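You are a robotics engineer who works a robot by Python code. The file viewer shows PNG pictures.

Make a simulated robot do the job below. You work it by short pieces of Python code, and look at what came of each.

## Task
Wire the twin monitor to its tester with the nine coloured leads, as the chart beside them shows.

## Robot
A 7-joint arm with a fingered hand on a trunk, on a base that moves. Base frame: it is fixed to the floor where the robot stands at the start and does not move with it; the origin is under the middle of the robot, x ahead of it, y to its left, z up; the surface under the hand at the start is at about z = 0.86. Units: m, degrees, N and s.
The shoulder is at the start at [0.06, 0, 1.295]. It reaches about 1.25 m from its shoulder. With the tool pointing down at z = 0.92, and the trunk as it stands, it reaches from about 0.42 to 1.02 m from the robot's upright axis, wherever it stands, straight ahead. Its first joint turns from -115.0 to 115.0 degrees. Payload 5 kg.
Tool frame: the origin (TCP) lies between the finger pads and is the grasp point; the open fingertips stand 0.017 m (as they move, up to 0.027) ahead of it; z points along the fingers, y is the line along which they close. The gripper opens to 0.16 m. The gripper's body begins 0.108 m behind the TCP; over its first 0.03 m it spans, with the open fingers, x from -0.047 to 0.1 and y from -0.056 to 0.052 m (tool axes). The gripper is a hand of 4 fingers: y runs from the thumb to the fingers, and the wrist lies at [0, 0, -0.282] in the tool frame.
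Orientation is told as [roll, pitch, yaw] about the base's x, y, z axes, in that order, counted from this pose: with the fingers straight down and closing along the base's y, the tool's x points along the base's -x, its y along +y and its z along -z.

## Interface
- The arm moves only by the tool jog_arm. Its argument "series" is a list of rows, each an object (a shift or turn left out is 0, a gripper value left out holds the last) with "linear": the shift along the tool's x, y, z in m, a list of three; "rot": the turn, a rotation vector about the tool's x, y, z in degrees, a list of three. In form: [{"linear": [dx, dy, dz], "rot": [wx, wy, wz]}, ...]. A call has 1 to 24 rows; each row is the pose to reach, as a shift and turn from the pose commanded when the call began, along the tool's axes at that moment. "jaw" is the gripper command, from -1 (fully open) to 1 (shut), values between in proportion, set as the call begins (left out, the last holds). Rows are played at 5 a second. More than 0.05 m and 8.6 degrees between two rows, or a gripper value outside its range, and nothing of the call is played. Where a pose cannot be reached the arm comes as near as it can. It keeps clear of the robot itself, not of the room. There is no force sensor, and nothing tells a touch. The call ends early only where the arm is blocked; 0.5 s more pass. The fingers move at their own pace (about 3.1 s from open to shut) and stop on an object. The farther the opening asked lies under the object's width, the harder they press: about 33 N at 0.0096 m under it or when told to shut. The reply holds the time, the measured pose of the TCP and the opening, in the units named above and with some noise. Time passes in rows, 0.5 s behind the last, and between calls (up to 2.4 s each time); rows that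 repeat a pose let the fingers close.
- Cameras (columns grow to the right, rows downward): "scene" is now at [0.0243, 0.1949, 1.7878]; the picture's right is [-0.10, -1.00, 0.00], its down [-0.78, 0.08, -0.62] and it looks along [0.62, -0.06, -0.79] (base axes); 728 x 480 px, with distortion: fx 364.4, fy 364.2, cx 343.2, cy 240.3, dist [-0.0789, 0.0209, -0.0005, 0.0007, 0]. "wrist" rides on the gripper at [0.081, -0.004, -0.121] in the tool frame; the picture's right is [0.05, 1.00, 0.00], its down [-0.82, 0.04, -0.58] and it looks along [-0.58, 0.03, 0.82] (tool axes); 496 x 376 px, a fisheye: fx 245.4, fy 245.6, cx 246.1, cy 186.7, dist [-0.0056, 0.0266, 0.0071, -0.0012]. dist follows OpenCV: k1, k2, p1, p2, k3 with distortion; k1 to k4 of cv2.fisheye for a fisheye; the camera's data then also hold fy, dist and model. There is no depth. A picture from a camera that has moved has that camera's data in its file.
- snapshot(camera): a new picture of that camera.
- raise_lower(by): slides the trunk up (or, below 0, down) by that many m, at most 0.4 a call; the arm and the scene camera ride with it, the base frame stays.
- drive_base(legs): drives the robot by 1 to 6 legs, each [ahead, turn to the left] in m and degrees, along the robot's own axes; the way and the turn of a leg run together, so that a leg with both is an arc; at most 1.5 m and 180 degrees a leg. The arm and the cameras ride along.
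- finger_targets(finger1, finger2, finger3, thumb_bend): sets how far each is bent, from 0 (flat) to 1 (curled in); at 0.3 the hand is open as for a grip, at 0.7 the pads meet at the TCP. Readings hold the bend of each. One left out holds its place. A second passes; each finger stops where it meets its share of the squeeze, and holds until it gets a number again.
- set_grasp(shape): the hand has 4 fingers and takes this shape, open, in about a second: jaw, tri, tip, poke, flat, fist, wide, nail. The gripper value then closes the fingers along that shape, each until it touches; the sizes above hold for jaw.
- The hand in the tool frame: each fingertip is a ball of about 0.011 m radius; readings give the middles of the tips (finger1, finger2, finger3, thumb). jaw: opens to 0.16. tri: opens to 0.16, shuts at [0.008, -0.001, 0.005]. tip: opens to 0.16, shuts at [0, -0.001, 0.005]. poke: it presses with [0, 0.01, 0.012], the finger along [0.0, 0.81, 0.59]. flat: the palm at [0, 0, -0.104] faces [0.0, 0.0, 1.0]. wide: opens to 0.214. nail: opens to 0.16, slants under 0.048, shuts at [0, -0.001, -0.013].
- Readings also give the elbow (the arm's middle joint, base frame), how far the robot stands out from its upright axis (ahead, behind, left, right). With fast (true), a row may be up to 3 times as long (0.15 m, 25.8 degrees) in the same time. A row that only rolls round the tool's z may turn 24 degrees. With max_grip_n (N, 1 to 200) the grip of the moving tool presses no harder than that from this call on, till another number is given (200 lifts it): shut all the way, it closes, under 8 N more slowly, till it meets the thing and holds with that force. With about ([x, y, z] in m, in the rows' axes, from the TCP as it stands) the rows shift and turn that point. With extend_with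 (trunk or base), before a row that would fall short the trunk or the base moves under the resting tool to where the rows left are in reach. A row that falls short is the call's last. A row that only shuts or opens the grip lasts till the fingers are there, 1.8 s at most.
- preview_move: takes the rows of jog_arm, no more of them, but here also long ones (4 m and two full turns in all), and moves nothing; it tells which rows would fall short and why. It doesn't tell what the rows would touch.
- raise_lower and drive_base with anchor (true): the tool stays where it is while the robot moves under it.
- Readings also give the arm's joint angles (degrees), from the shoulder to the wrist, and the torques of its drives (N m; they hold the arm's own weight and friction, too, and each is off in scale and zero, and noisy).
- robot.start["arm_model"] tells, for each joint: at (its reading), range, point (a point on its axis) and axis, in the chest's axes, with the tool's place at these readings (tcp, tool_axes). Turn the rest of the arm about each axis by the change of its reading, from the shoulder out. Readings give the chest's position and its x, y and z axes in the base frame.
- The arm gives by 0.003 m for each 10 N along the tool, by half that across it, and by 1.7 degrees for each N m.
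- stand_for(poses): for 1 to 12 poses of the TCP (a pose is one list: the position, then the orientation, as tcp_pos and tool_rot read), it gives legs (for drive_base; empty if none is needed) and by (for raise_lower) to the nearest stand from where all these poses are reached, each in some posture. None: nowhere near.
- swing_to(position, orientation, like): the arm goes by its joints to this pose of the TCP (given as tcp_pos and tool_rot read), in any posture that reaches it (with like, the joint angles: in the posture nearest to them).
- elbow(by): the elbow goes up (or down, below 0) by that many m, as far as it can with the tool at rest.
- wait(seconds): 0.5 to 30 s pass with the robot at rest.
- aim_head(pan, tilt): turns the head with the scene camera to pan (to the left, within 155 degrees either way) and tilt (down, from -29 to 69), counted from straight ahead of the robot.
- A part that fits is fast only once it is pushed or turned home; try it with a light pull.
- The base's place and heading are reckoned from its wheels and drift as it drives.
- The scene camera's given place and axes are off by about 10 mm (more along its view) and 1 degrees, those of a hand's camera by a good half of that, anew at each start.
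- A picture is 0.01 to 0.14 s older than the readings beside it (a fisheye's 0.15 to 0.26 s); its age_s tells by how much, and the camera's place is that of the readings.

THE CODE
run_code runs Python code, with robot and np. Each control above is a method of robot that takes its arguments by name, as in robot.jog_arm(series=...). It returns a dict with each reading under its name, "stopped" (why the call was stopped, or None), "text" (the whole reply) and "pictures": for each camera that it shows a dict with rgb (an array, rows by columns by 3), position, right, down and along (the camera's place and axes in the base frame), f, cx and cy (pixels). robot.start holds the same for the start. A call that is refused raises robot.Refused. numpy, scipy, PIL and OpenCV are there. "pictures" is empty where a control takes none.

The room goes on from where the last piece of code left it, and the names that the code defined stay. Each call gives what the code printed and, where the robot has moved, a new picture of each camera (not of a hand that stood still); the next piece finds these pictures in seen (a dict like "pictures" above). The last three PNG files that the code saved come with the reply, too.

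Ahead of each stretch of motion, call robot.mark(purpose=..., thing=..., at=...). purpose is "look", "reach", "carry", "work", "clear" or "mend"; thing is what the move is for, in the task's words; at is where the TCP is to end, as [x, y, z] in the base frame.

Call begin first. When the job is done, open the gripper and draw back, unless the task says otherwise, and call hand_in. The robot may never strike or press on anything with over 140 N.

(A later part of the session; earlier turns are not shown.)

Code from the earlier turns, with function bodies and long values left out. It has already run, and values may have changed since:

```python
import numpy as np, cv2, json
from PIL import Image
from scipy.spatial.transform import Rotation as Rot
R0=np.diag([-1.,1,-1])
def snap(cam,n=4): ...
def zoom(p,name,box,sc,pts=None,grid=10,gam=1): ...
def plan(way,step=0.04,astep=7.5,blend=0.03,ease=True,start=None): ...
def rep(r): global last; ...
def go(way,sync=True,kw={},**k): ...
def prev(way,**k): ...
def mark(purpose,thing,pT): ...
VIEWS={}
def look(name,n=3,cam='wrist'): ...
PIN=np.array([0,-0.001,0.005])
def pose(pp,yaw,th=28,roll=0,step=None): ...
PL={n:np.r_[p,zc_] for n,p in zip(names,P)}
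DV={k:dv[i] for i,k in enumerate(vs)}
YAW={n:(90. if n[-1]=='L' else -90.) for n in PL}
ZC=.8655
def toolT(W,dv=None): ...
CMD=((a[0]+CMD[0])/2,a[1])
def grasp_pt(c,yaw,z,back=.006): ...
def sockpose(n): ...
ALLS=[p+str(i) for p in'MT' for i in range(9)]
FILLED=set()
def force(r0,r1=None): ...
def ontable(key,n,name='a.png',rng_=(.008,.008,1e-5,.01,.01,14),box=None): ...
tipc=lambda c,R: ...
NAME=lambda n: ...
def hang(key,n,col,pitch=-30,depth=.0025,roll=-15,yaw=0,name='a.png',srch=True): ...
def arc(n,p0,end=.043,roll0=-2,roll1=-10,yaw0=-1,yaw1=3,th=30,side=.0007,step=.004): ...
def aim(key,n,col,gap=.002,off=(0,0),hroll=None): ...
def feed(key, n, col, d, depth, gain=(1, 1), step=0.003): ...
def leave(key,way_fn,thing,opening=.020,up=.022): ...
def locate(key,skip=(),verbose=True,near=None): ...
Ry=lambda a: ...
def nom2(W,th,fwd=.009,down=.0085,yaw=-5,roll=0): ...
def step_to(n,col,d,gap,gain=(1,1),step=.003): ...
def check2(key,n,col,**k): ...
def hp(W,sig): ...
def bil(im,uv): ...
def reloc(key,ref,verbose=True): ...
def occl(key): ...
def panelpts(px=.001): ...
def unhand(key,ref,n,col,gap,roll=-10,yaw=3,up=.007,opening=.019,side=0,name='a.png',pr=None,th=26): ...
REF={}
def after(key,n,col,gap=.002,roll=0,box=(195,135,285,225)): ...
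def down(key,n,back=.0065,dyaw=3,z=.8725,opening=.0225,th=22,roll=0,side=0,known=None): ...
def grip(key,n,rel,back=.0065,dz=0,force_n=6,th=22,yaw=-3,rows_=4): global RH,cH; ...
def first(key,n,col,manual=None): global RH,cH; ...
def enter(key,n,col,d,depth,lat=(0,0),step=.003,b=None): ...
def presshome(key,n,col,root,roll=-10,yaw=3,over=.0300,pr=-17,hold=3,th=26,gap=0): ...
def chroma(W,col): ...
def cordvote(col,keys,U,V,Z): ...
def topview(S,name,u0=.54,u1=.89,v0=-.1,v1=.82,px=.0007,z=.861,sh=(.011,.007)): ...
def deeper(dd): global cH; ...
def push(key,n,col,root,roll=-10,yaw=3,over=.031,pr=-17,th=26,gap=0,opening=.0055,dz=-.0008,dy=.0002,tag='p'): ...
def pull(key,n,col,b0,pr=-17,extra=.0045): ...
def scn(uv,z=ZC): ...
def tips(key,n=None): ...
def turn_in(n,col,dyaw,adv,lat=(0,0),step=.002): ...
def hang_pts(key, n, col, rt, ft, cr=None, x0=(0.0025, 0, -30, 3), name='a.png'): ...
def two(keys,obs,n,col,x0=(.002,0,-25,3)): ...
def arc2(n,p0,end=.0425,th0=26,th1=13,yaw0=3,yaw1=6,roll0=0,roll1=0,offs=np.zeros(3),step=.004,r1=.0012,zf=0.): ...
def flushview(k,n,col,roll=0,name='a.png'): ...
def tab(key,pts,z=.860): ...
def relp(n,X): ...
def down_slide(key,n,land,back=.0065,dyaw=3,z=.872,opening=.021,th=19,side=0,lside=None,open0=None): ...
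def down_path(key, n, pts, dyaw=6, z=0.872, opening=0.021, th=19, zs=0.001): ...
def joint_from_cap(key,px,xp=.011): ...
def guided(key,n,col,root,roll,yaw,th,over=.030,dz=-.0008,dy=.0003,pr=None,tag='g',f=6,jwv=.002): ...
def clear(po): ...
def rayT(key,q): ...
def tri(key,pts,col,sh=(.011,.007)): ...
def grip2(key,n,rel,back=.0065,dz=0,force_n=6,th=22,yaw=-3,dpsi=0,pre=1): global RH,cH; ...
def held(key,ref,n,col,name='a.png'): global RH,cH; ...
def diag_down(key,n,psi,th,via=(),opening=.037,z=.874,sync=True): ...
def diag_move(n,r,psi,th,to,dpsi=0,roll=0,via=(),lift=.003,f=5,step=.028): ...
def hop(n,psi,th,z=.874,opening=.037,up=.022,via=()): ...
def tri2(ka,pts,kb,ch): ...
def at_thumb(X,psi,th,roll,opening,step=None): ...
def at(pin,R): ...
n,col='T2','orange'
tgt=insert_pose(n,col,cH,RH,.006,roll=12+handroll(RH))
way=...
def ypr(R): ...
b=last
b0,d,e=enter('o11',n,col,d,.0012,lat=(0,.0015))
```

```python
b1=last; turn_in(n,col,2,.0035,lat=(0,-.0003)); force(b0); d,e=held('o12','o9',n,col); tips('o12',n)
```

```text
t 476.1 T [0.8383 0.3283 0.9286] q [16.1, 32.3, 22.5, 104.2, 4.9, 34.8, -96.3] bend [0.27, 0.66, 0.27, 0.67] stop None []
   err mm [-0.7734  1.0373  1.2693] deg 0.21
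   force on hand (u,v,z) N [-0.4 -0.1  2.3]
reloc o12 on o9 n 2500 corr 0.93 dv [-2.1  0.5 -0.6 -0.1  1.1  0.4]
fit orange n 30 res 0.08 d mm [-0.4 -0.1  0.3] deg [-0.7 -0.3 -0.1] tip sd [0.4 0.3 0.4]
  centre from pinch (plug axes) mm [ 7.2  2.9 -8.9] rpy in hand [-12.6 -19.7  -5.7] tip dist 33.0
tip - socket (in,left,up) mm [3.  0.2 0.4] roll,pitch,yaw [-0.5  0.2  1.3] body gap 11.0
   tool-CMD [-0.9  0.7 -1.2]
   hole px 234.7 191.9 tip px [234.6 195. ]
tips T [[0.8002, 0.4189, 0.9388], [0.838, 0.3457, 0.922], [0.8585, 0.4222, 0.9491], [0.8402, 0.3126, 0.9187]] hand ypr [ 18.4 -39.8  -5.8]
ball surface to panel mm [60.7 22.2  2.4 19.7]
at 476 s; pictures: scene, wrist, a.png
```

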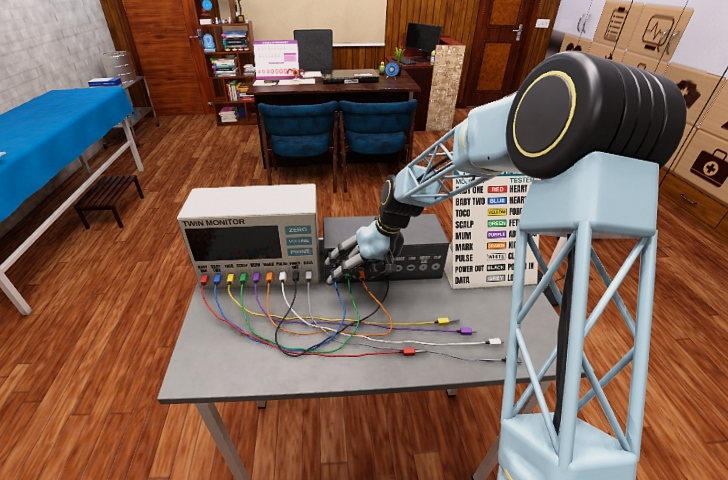

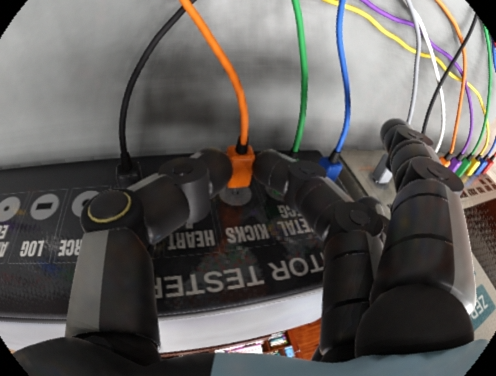

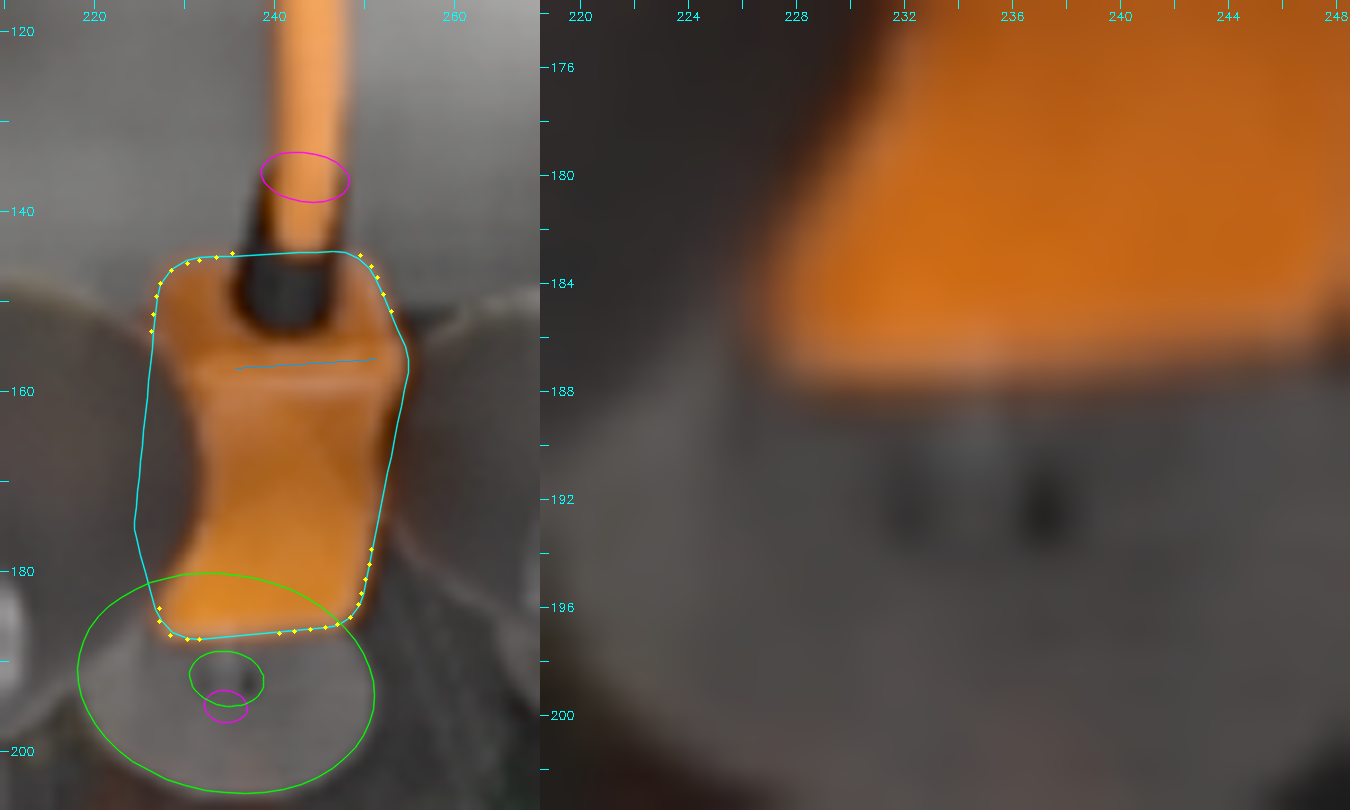

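```python
turn_in(n,col,1.7,.0048); force(b0); d,e=held('o13','o9',n,col); tips('o13',n)
```

```text
t 476.9 T [0.8424 0.3263 0.9275] q [16.5, 33.0, 22.9, 103.2, 4.6, 35.8, -97.5] bend [0.27, 0.66, 0.27, 0.67] stop None []
   err mm [-1.7011  0.0756  0.1693] deg 0.63
   force on hand (u,v,z) N [-8.7 -1.4  4.3]
reloc o13 on o9 n 2500 corr 0.92 dv [-2.3  0.1 -0.6 -1.  -0.2  0.1]
fit orange n 31 res 0.15 d mm [-0.7  0.2 -0.1] deg [-1.   1.5  0.5] tip sd [0.4 0.3 0.4]
  centre from pinch (plug axes) mm [ 7.2  2.8 -9.7] rpy in hand [-13.7 -18.1  -5.6] tip dist 33.8
tip - socket (in,left,up) mm [5.3 0.4 0.3] roll,pitch,yaw [-1.5  1.8  3.1] body gap 8.7
   tool-CMD [-2.7  0.6 -0.4]
   hole px 235.5 188.1 tip px [235.  193.5]
tips T [[0.8012, 0.4168, 0.9396], [0.8399, 0.3455, 0.9236], [0.8594, 0.4216, 0.9499], [0.8438, 0.3115, 0.9208]] hand ypr [ 18.4 -39.8  -4.4]
ball surface to panel mm [59.7 20.3  1.5 16.2]
at 477 s; pictures: scene, wrist, a.png
```

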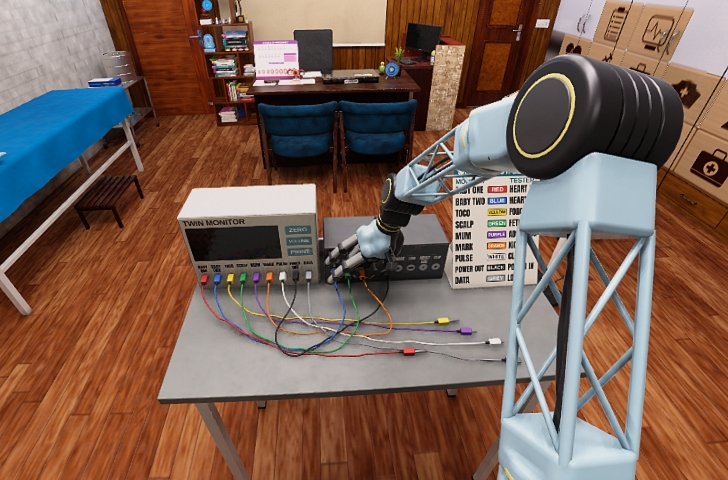

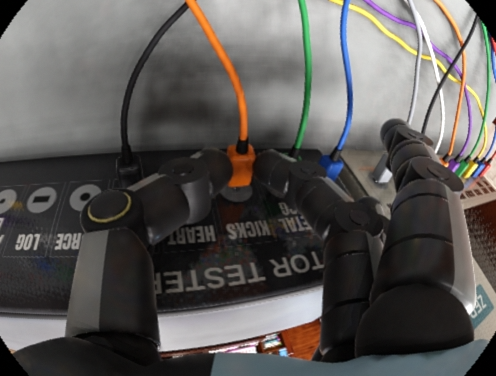

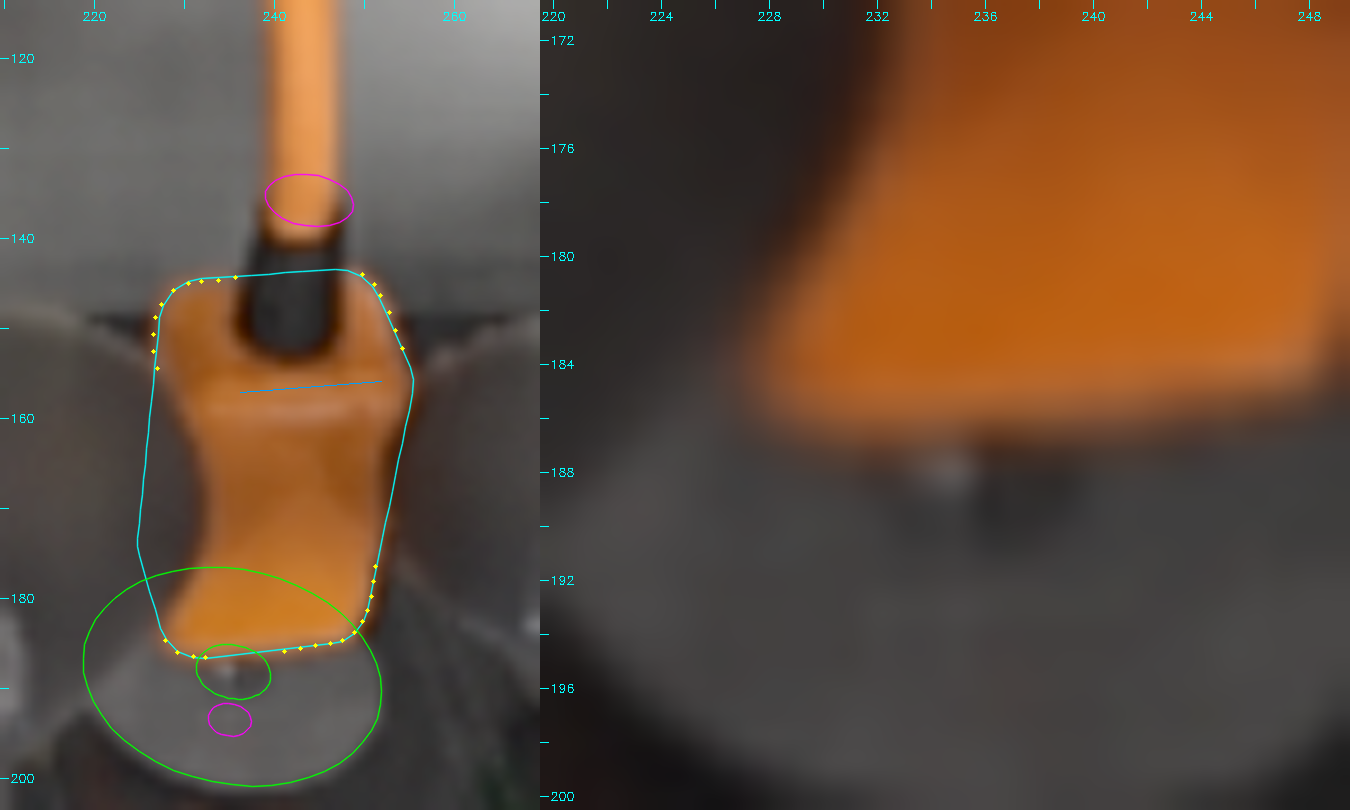

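```python
for k in VIEWS:
    if k in DV and (k.endswith('u') or k.endswith('g') or k.endswith('q')):
        a=toolT(VIEWS[k],DV[k]); pin=a[0]+a[1]@PIN
        nn=min(ALLS,key=lambda m:abs(sockpose(m)[0][1]-pin[1])); print(k,nn,((pin-sockpose(nn)[0])*1000).round(1),ypr(a[1]))
print(ypr(CMD[1]))
```

```text
o11u M5 [-45.6   1.    7.1] [ 2.6 29.9 -9.9]
o11upq M5 [-38.9  -0.5   0.8] [  2.6  30.2 -10. ]
p24u M4 [-46.1   0.4   6.1] [  3.3  25.9 -10. ]
p24upq M4 [-38.5   0.1  -0.4] [  3.3  25.9 -10. ]
b6u M1 [-58.4  -1.3   5.9] [ 2.8 24.  -0.3]
b7q M1 [-39.3  -1.1  -0.1] [ 2.7 24.1 -0.3]
g6u M3 [-50.3   1.3   6.7] [ 2.9 25.6 -8.2]
g8pq M3 [-40.2  -0.2  -0.9] [ 2.6 26.  -9. ]
kr6u T4 [-43.8  -1.1  -6.6] [ 3.  26.   0.4]
kr11q T4 [-38.7   0.5   0.3] [ 6.  13.2  0.1]
br6u T0 [-57.6  -1.5   0.6] [ 2.1 23.7  4.7]
br6upq T0 [-36.8   0.3   1.1] [ 2.  24.1  4.8]
gr7u T1 [-50.2  -1.   -2.4] [ 3.9 24.4 11.4]
gr8g T1 [-36.4  -0.7  -1.6] [ 3.8 23.7 12.8]
gr8gq T1 [-37.9  -0.1  -1.3] [ 3.9 24.2 12.9]
y8u M2 [-57.1  -1.5   1.4] [ 2.  18.9  0.2]
y8ug M2 [-36.1  -0.2  -0.1] [ 1.8 18.7  0. ]
y8ugq M2 [-37.3  -0.5   0.1] [ 1.8 19.2  0. ]
r6u M0 [-60.7  -0.    0.6] [ 1.9 18.8 -2.9]
r6ug M0 [-37.    0.7  -1.2] [ 1.7 18.5 -3. ]
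r7q M0 [-37.7   0.1  -0.4] [ 1.8 19.  -2.8]
[ 8.1 11.6 13.9]
at 477 s; pictures: none, as the robot has not moved
```

```python
REF[n]='o9'; r_=unhand('o13','o9',n,col,.0095,roll=11,yaw=5,up=-.002,pr=-2,th=20,opening=.0185); force(b0)
```

```text
t 479.0 T [0.82   0.3306 0.9159] q [14.3, 28.5, 21.0, 114.3, 4.4, 18.9, -93.7] bend [0.02, 0.65, 0.02, 0.66] stop None []
   err mm [0.6392 0.3821 1.8577] deg 0.4
reloc o13u on o9 n 2500 corr 0.94 dv [-0.1 -0.  -0.6 -0.9  6.   3.3]
pinch-socket [-49.   -1.2  -2.3] tool-CMD [ 1.1  0.7 -0.6]
  hang: pin in 2.4 mm, roll -10.9 pitch -2.8 yaw 5.2 off [-0.6  0.8] cord root - socket [-48.2  -4.5  -1.6] n 52
   force on hand (u,v,z) N [-3.7 -0.9  7.2]
at 479 s; pictures: scene, wrist, a.png
```

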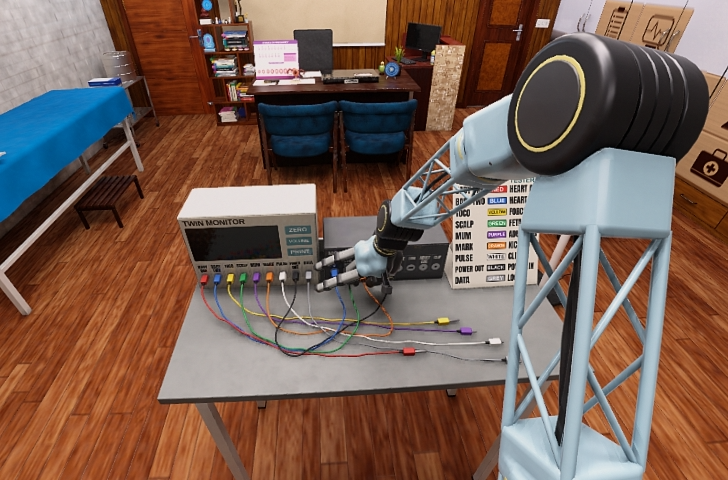

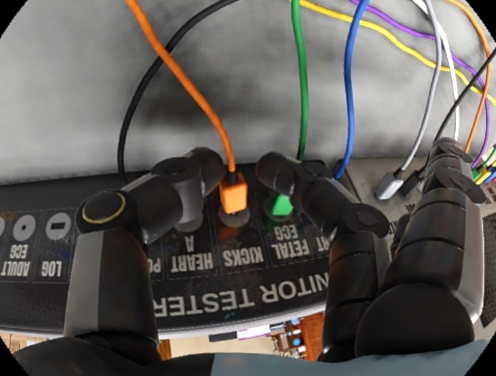

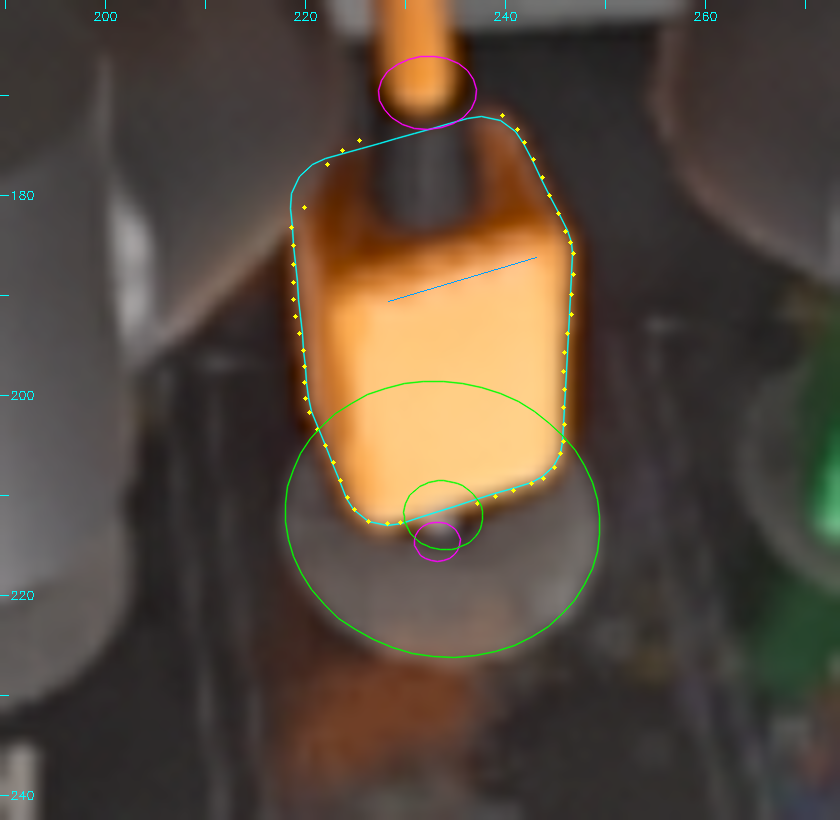

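```python
xh,root=hang_pts('o13u',n,col,(235.3,187.8),(235.8,210.8),(232,171.5),x0=(.0045,-11,-6,5)); tips('o13u',n)
```

```text
hang: pin in 3.3 mm, roll -10.0 pitch -3.2 yaw 6.1 off [-0.2 -0.2] cord root - socket [-47.2  -4.8  -2.8] res [-0.3 -0.1  0.7  0.2 -0.4  0.3  0.2  0.2 -0.5 -0.3  0.3 -0. ]
tips T [[0.7776, 0.4489, 0.9407], [0.8211, 0.3512, 0.9119], [0.8334, 0.4495, 0.9614], [0.8233, 0.3102, 0.9047]] hand ypr [ 17.1 -48.4  -8.1]
ball surface to panel mm [83.5 39.2 27.8 36.6]
at 479 s; pictures: a.png
```

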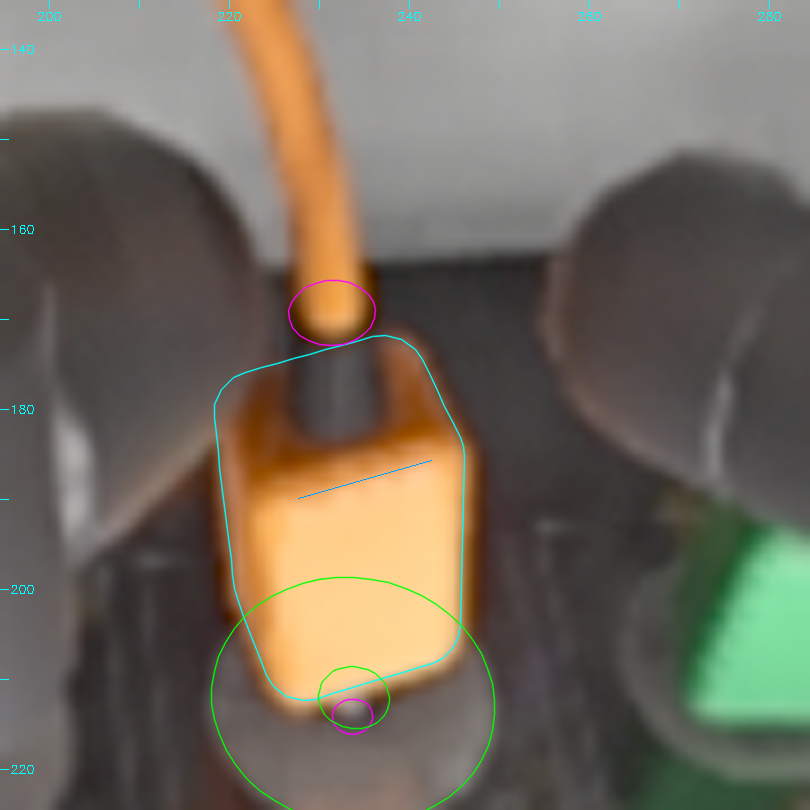

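```python
b0=guided('o13u',n,col,root+[0,0,-.0005],11,5,20,over=.030,dz=-.0008,pr=-8); 
A=np.array(Image.open('a.png')); flushview('o13ug',n,col,roll=-8,name='b.png'); tips('o13ug',n)
```

```text
t 481.7 T [0.8333 0.3313 0.9174] q [13.3, 29.6, 20.2, 111.7, 3.6, 20.7, -92.8] bend [0.22, 0.69, 0.27, 0.7] stop None []
   err mm [-6.0634 -0.6456  2.0229] deg 0.72
   force on hand (u,v,z) N [-27.9  -3.7   6.2]
   tool-CMD [-6.  -0.8 -0.3] pinch-socket [-36.1  -1.   -0.7] tips 24.5
   o13ug front face (in,left,up) [1.1 0.2 0.2] rpy [-11.6  -0.6  -1.5]
tips T [[0.7976, 0.4293, 0.9217], [0.8336, 0.3437, 0.9113], [0.8554, 0.4254, 0.9399], [0.8343, 0.3193, 0.9084]] hand ypr [ 17.  -48.1  -8.2]
ball surface to panel mm [63.4 26.6  5.6 25.6]
at 482 s; pictures: scene, wrist, a.png, b.png
```

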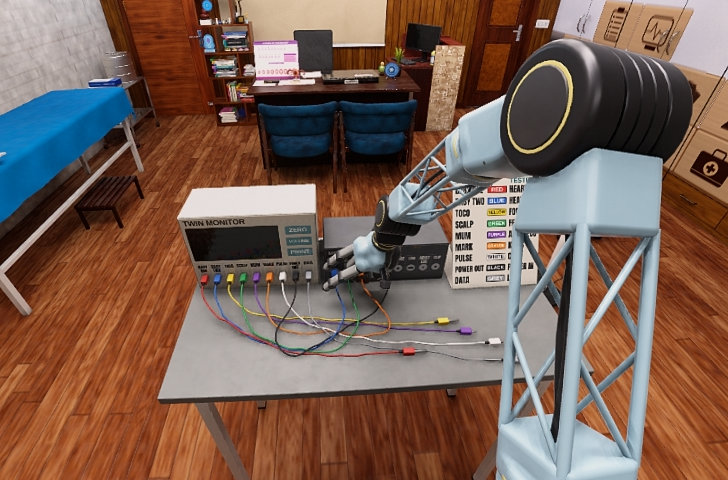

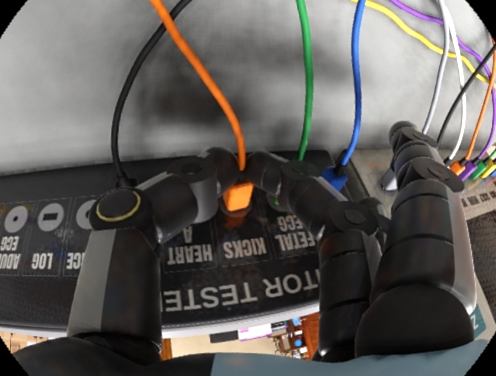

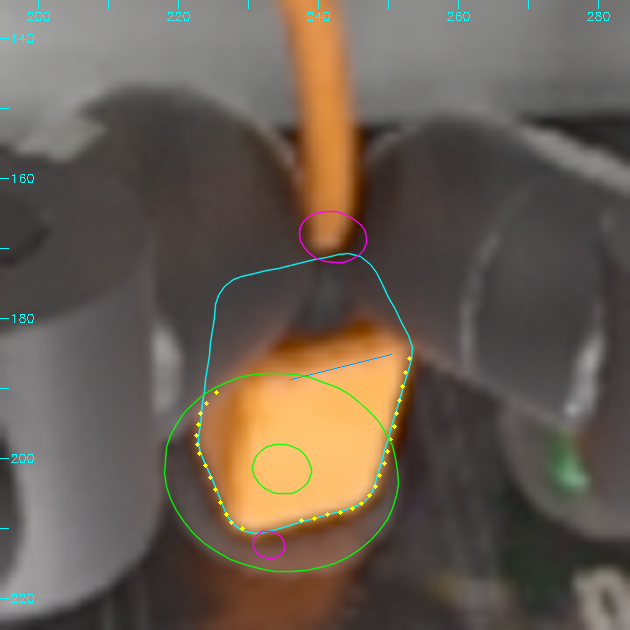

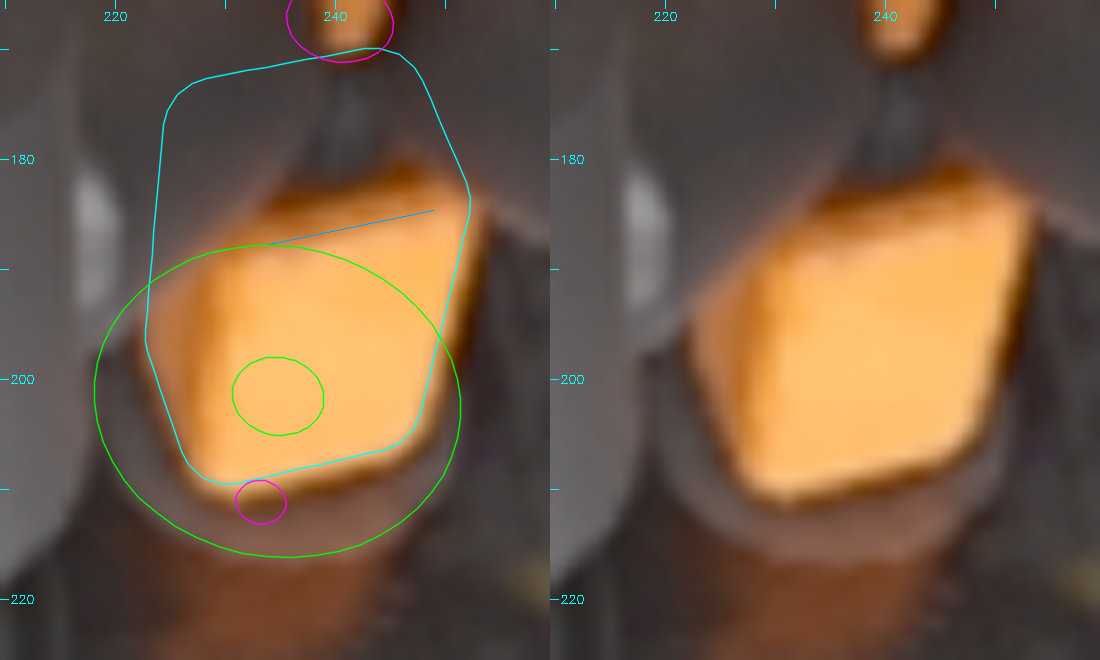

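```python
pull('o13ug',n,col,b0,pr=-11,extra=.0045)
```

```text
t 482.7 T [0.8323 0.3317 0.9176] q [13.6, 29.1, 20.6, 112.7, 3.7, 19.6, -92.9] bend [0.27, 0.69, 0.27, 0.7] stop None []
   err mm [ 3.3844 -0.268   2.2229] deg 0.5
   force on hand (u,v,z) N [ 4.  -2.  -1.1]
   tool-CMD [ 2.9 -0.4 -0. ] pinch-socket [-37.6  -0.6  -0.4] tips 24.5
   o13ugq front face (in,left,up) [1.4 0.3 0.1] rpy [-12.   -0.2  -1.3]
at 483 s; pictures: scene, wrist, a.png
```

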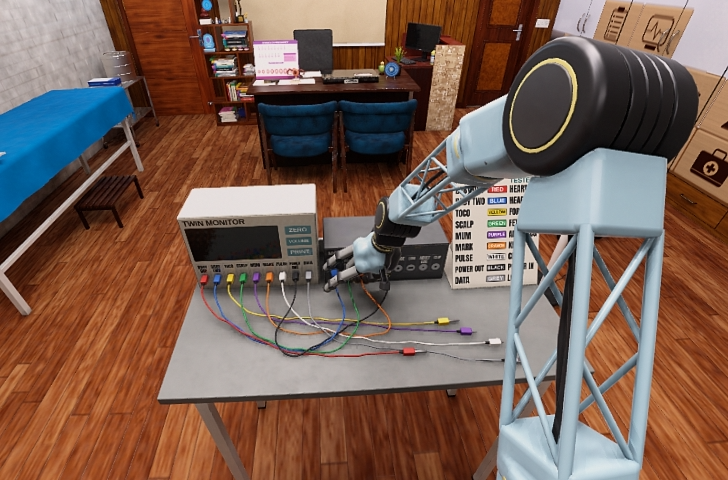

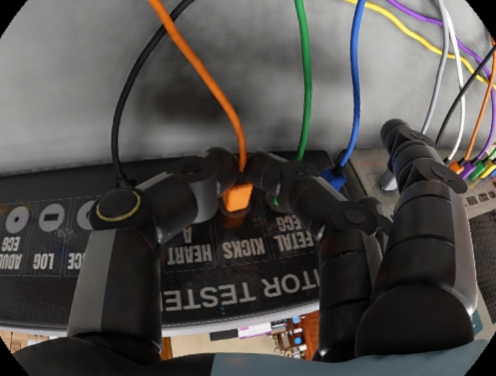

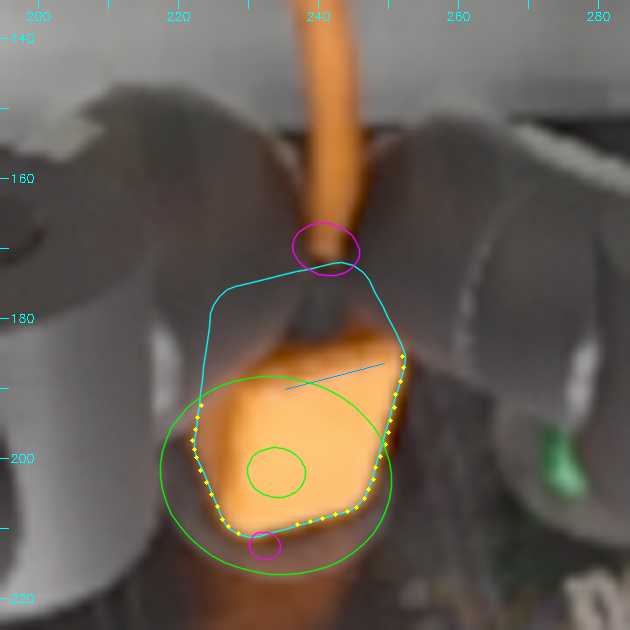

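```python
FILLED.add('T2'); S=snap('scene',6); topview(S,'b.png',u0=.53,u1=.89,v0=-.1,v1=.6,px=.0005)
zoom(S,'a.png',(280,290,540,380),5,gam=.9)
```

```text
at 483 s; pictures: b.png, a.png
```

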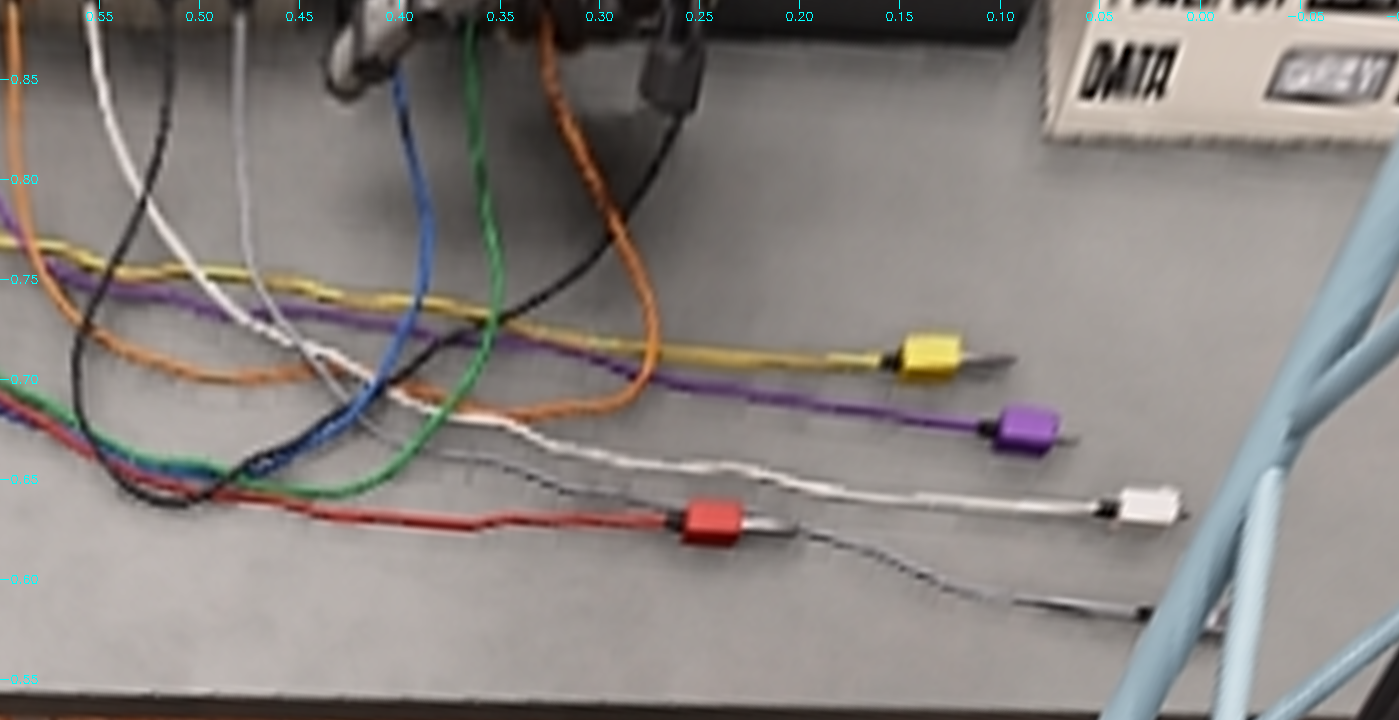

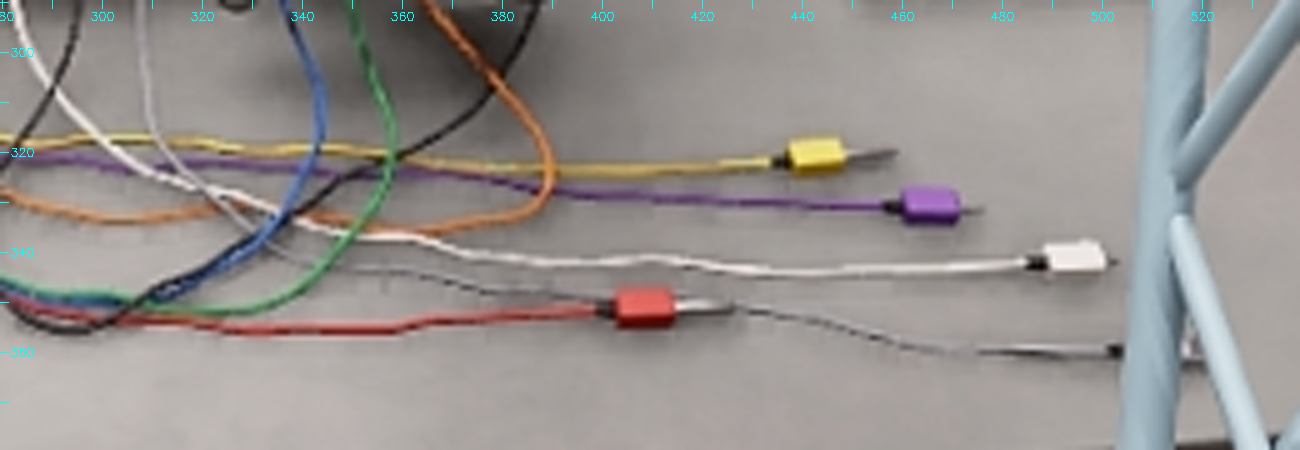

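```python
PL['yellowR']=np.array([.7125,.135,ZC]); YAW['yellowR']=-91
g=grasp_pt(PL['yellowR'],-91,.8915,.0075)
WAY=[pose([.80,.305,.952],-4,19,8),pose([.745,.215,.947],-45,19,3),pose([.714,.150,.920],-83,19,0,step=.03),pose(g,-88,19,0,step=.015)]
w=[(CMD[0]+[0,0,.022],CMD[1],.012)]+WAY; clear(plan(w)); prev(w)
```

```text
panel clearance mm [20 20 24 25 23 18 15 12 10  9  7  7  8 11 16 18 19 20] 
lowest [0.899 0.909 0.922 0.934 0.938 0.937 0.936 0.936 0.935 0.933 0.929 0.924 0.919 0.914 0.907 0.896 0.884 0.88 ]
18 rows
every row is in reach
fingertips at the last pose, as now bent (base frame): [[0.804, -0.19, 0.883], [0.717, -0.183, 0.891], [0.781, -0.242, 0.903], [0.694, -0.173, 0.893]]
at 483 s; pictures: scene, wrist
```

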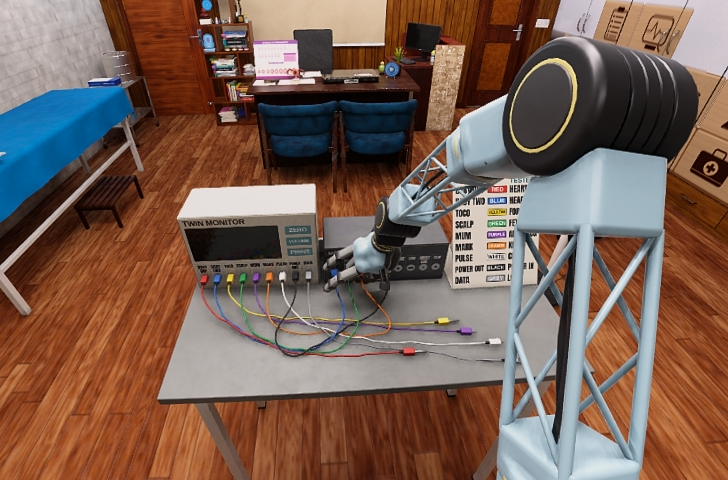

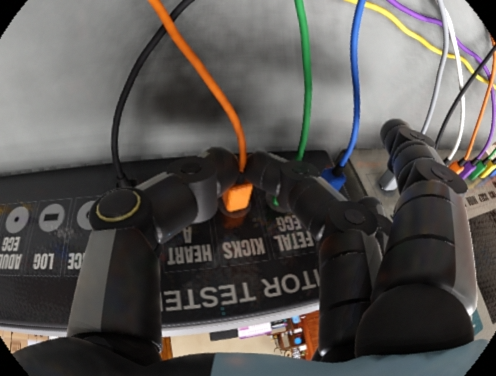

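```python
WAY[1]=pose([.735,.215,.947],-45,19,3); WAY[0]=pose([.793,.305,.952],-4,19,8)
leave('o13ugq',WAY,NAME('yellowR'),opening=.020)
W=look('yr1'); DV['yr1']=np.zeros(6); ontable('yr1','yellowR',rng_=(.008,.008,1e-5,.01,.01,10)); tips('yr1')
```

```text
19 rows
t 487.0 T [0.7152 0.1441 0.8964] q [-25.2, 30.2, -31.8, 117.1, -5.9, 35.3, 0.5] bend [0.01, 0.65, 0.03, 0.65] stop None []
   err mm [ 1.6407 -0.0106  0.1724] deg 0.36
fit yellow n 49 res 0.13 d mm [-0.8 -0.4  1.1] deg [ 0.2 -1.1 -4. ] tip sd [0.5 0.3 0.7]
   yellowR [0.707  0.1333 0.866 ] -88.5 pinch [0.713  0.1428 0.891 ] tool-CMD [ 0.4  0.2 -0.5] 0.4
tips T [[0.8377, 0.1816, 0.9001], [0.7353, 0.1429, 0.8885], [0.8369, 0.1233, 0.9169], [0.6905, 0.1431, 0.8929]] hand ypr [ -0.1 -48.8 -88.2]
at 487 s; pictures: scene, wrist, a.png
```

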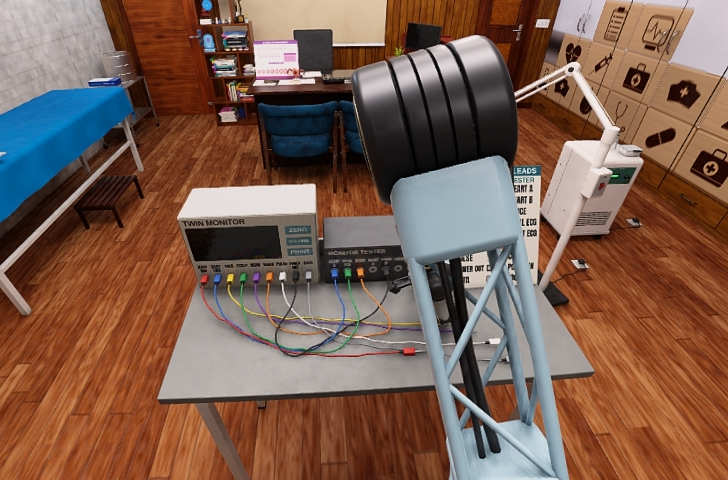

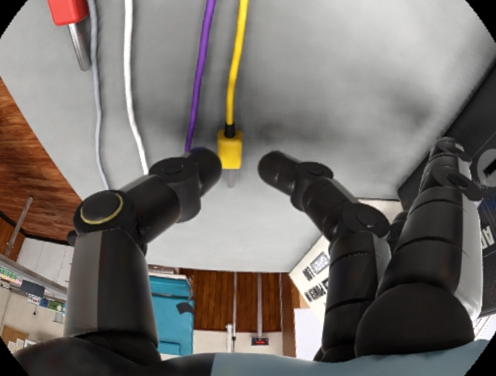

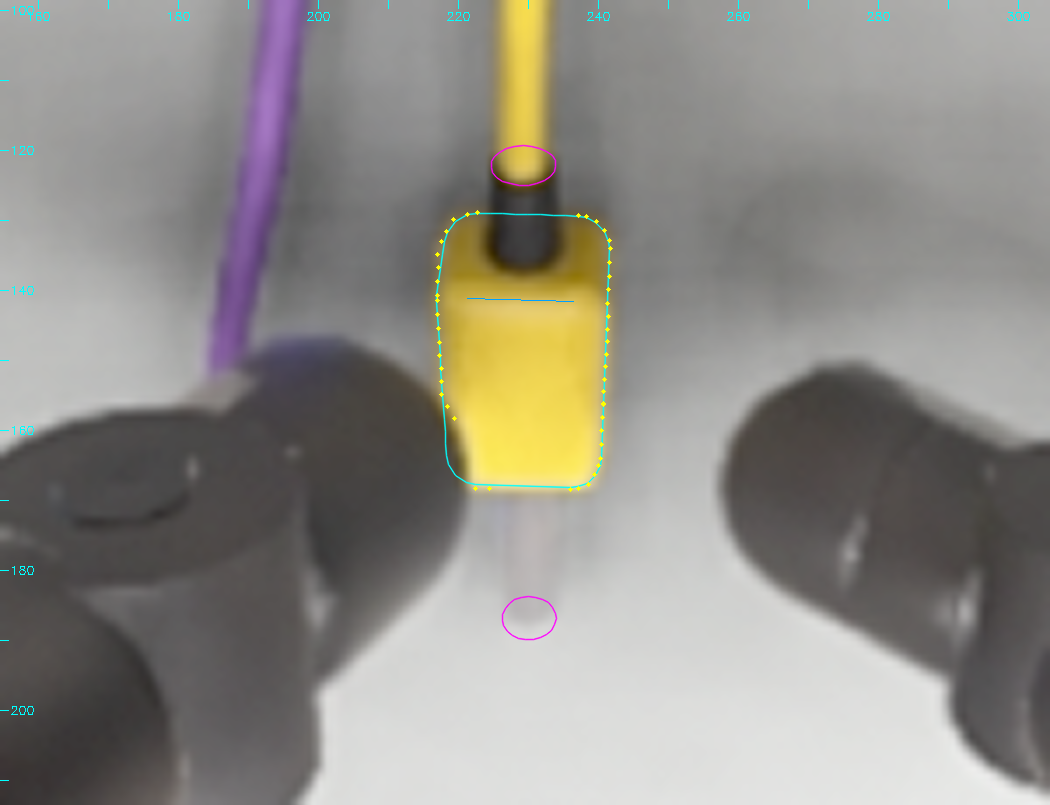

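```python
X=tab('yr1',[(195,100),(191,125),(187,150)],z=.860); print(X,relp('yellowR',X))
```

```text
[[0.6847 0.1696 0.86  ]
 [0.6804 0.149  0.86  ]
 [0.675  0.1245 0.86  ]] [[-36.8 -21.3  -6. ]
 [-16.4 -26.1  -6. ]
 [  8.  -32.2  -6. ]]
at 487 s; pictures: none, as the robot has not moved
```

```python
rel=down_slide('yr1','yellowR',.003,back=.0075,dyaw=3,z=.872,opening=.0205,th=19,side=.0008)
```

```text
t 488.6 T [0.7086 0.1424 0.8797] q [-24.9, 30.8, -31.2, 119.1, -7.0, 31.7, -0.9] bend [0.01, 0.65, 0.03, 0.65] stop None []
   err mm [ 0.1594 -0.0935  2.9724] deg 0.39
   force on hand (u,v,z) N [-0.4 -2.4  4.1]
fit yellow n 59 res 0.13 d mm [-1.3 -0.   1.4] deg [-1.1 -1.   0.3] tip sd [0.5 0.2 0.5]
   yellowR [0.7075 0.1363 0.8663] -89.1 pinch [0.7075 0.1417 0.8745] tool-CMD [-0.1  0.9  2.5] 0.32
   plug from pinch (fwd,left,up) [ 5.4 -0.1 -8.2] bend [0.01, 0.65, 0.03, 0.65]
at 489 s; pictures: scene, wrist, a.png
```

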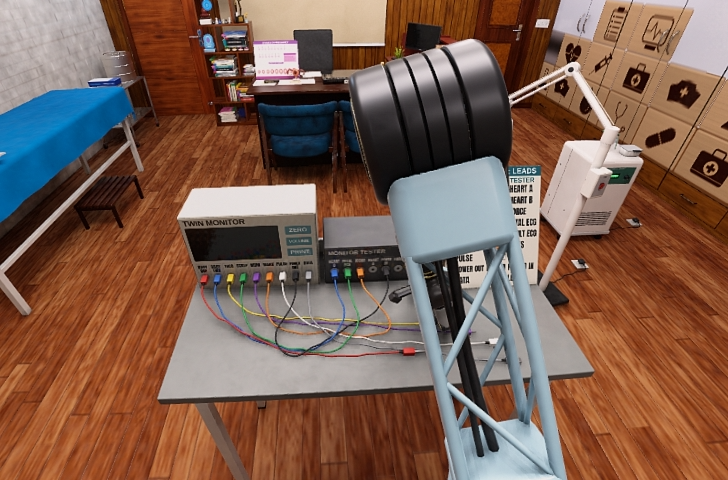

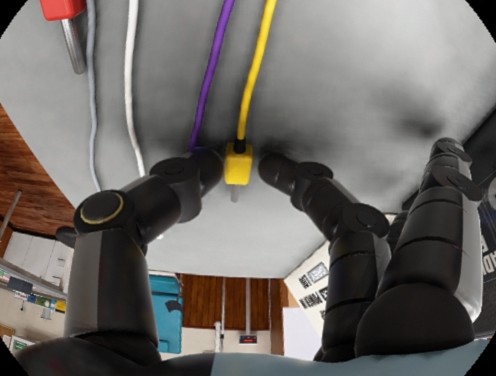

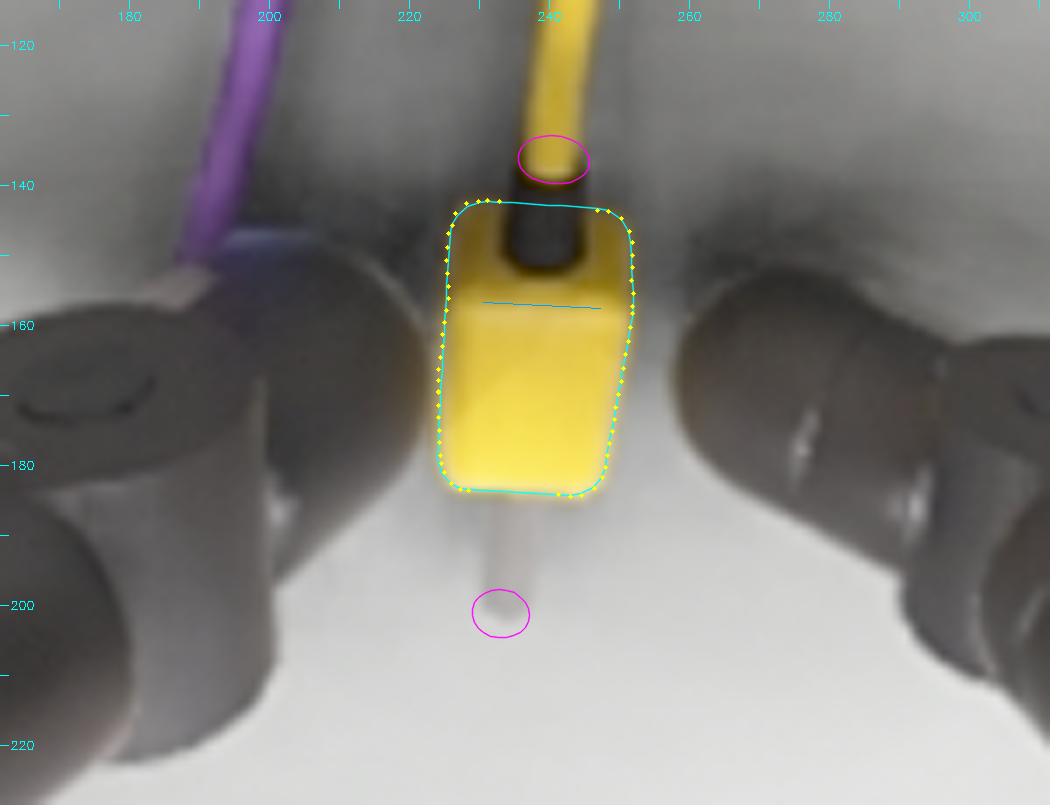

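```python
grip2('yr2','yellowR',rel,back=.0062,dz=-.0002,th=19,yaw=-3); print(last['fingertips'])
```

```text
t 489.9 T [0.7068 0.1432 0.879 ] q [-24.8, 30.8, -31.0, 119.1, -6.9, 31.9, -1.0] bend [0.13, 0.68, 0.16, 0.66] stop None []
   err mm [-1.5883 -0.0636  2.4724] deg 0.36
   force on hand (u,v,z) N [-2.3  0.3  2.2]
fit yellow n 30 res 0.14 d mm [-1.2  0.6  2.2] deg [ 1.1  1.  -0.3] tip sd [0.8 0.5 0.5]
  centre from pinch (plug axes) mm [ 4.9  1.5 -6.7] rpy in hand [  1.7 -10.   -3.4] tip dist 34.8
[[0.03, 0.1116, -0.0035], [-0.0009, 0.0144, 0.0058], [-0.0294, 0.1063, 0.0001], [0.0002, -0.0204, 0.0035]]
at 490 s; pictures: scene, wrist, a.png
```

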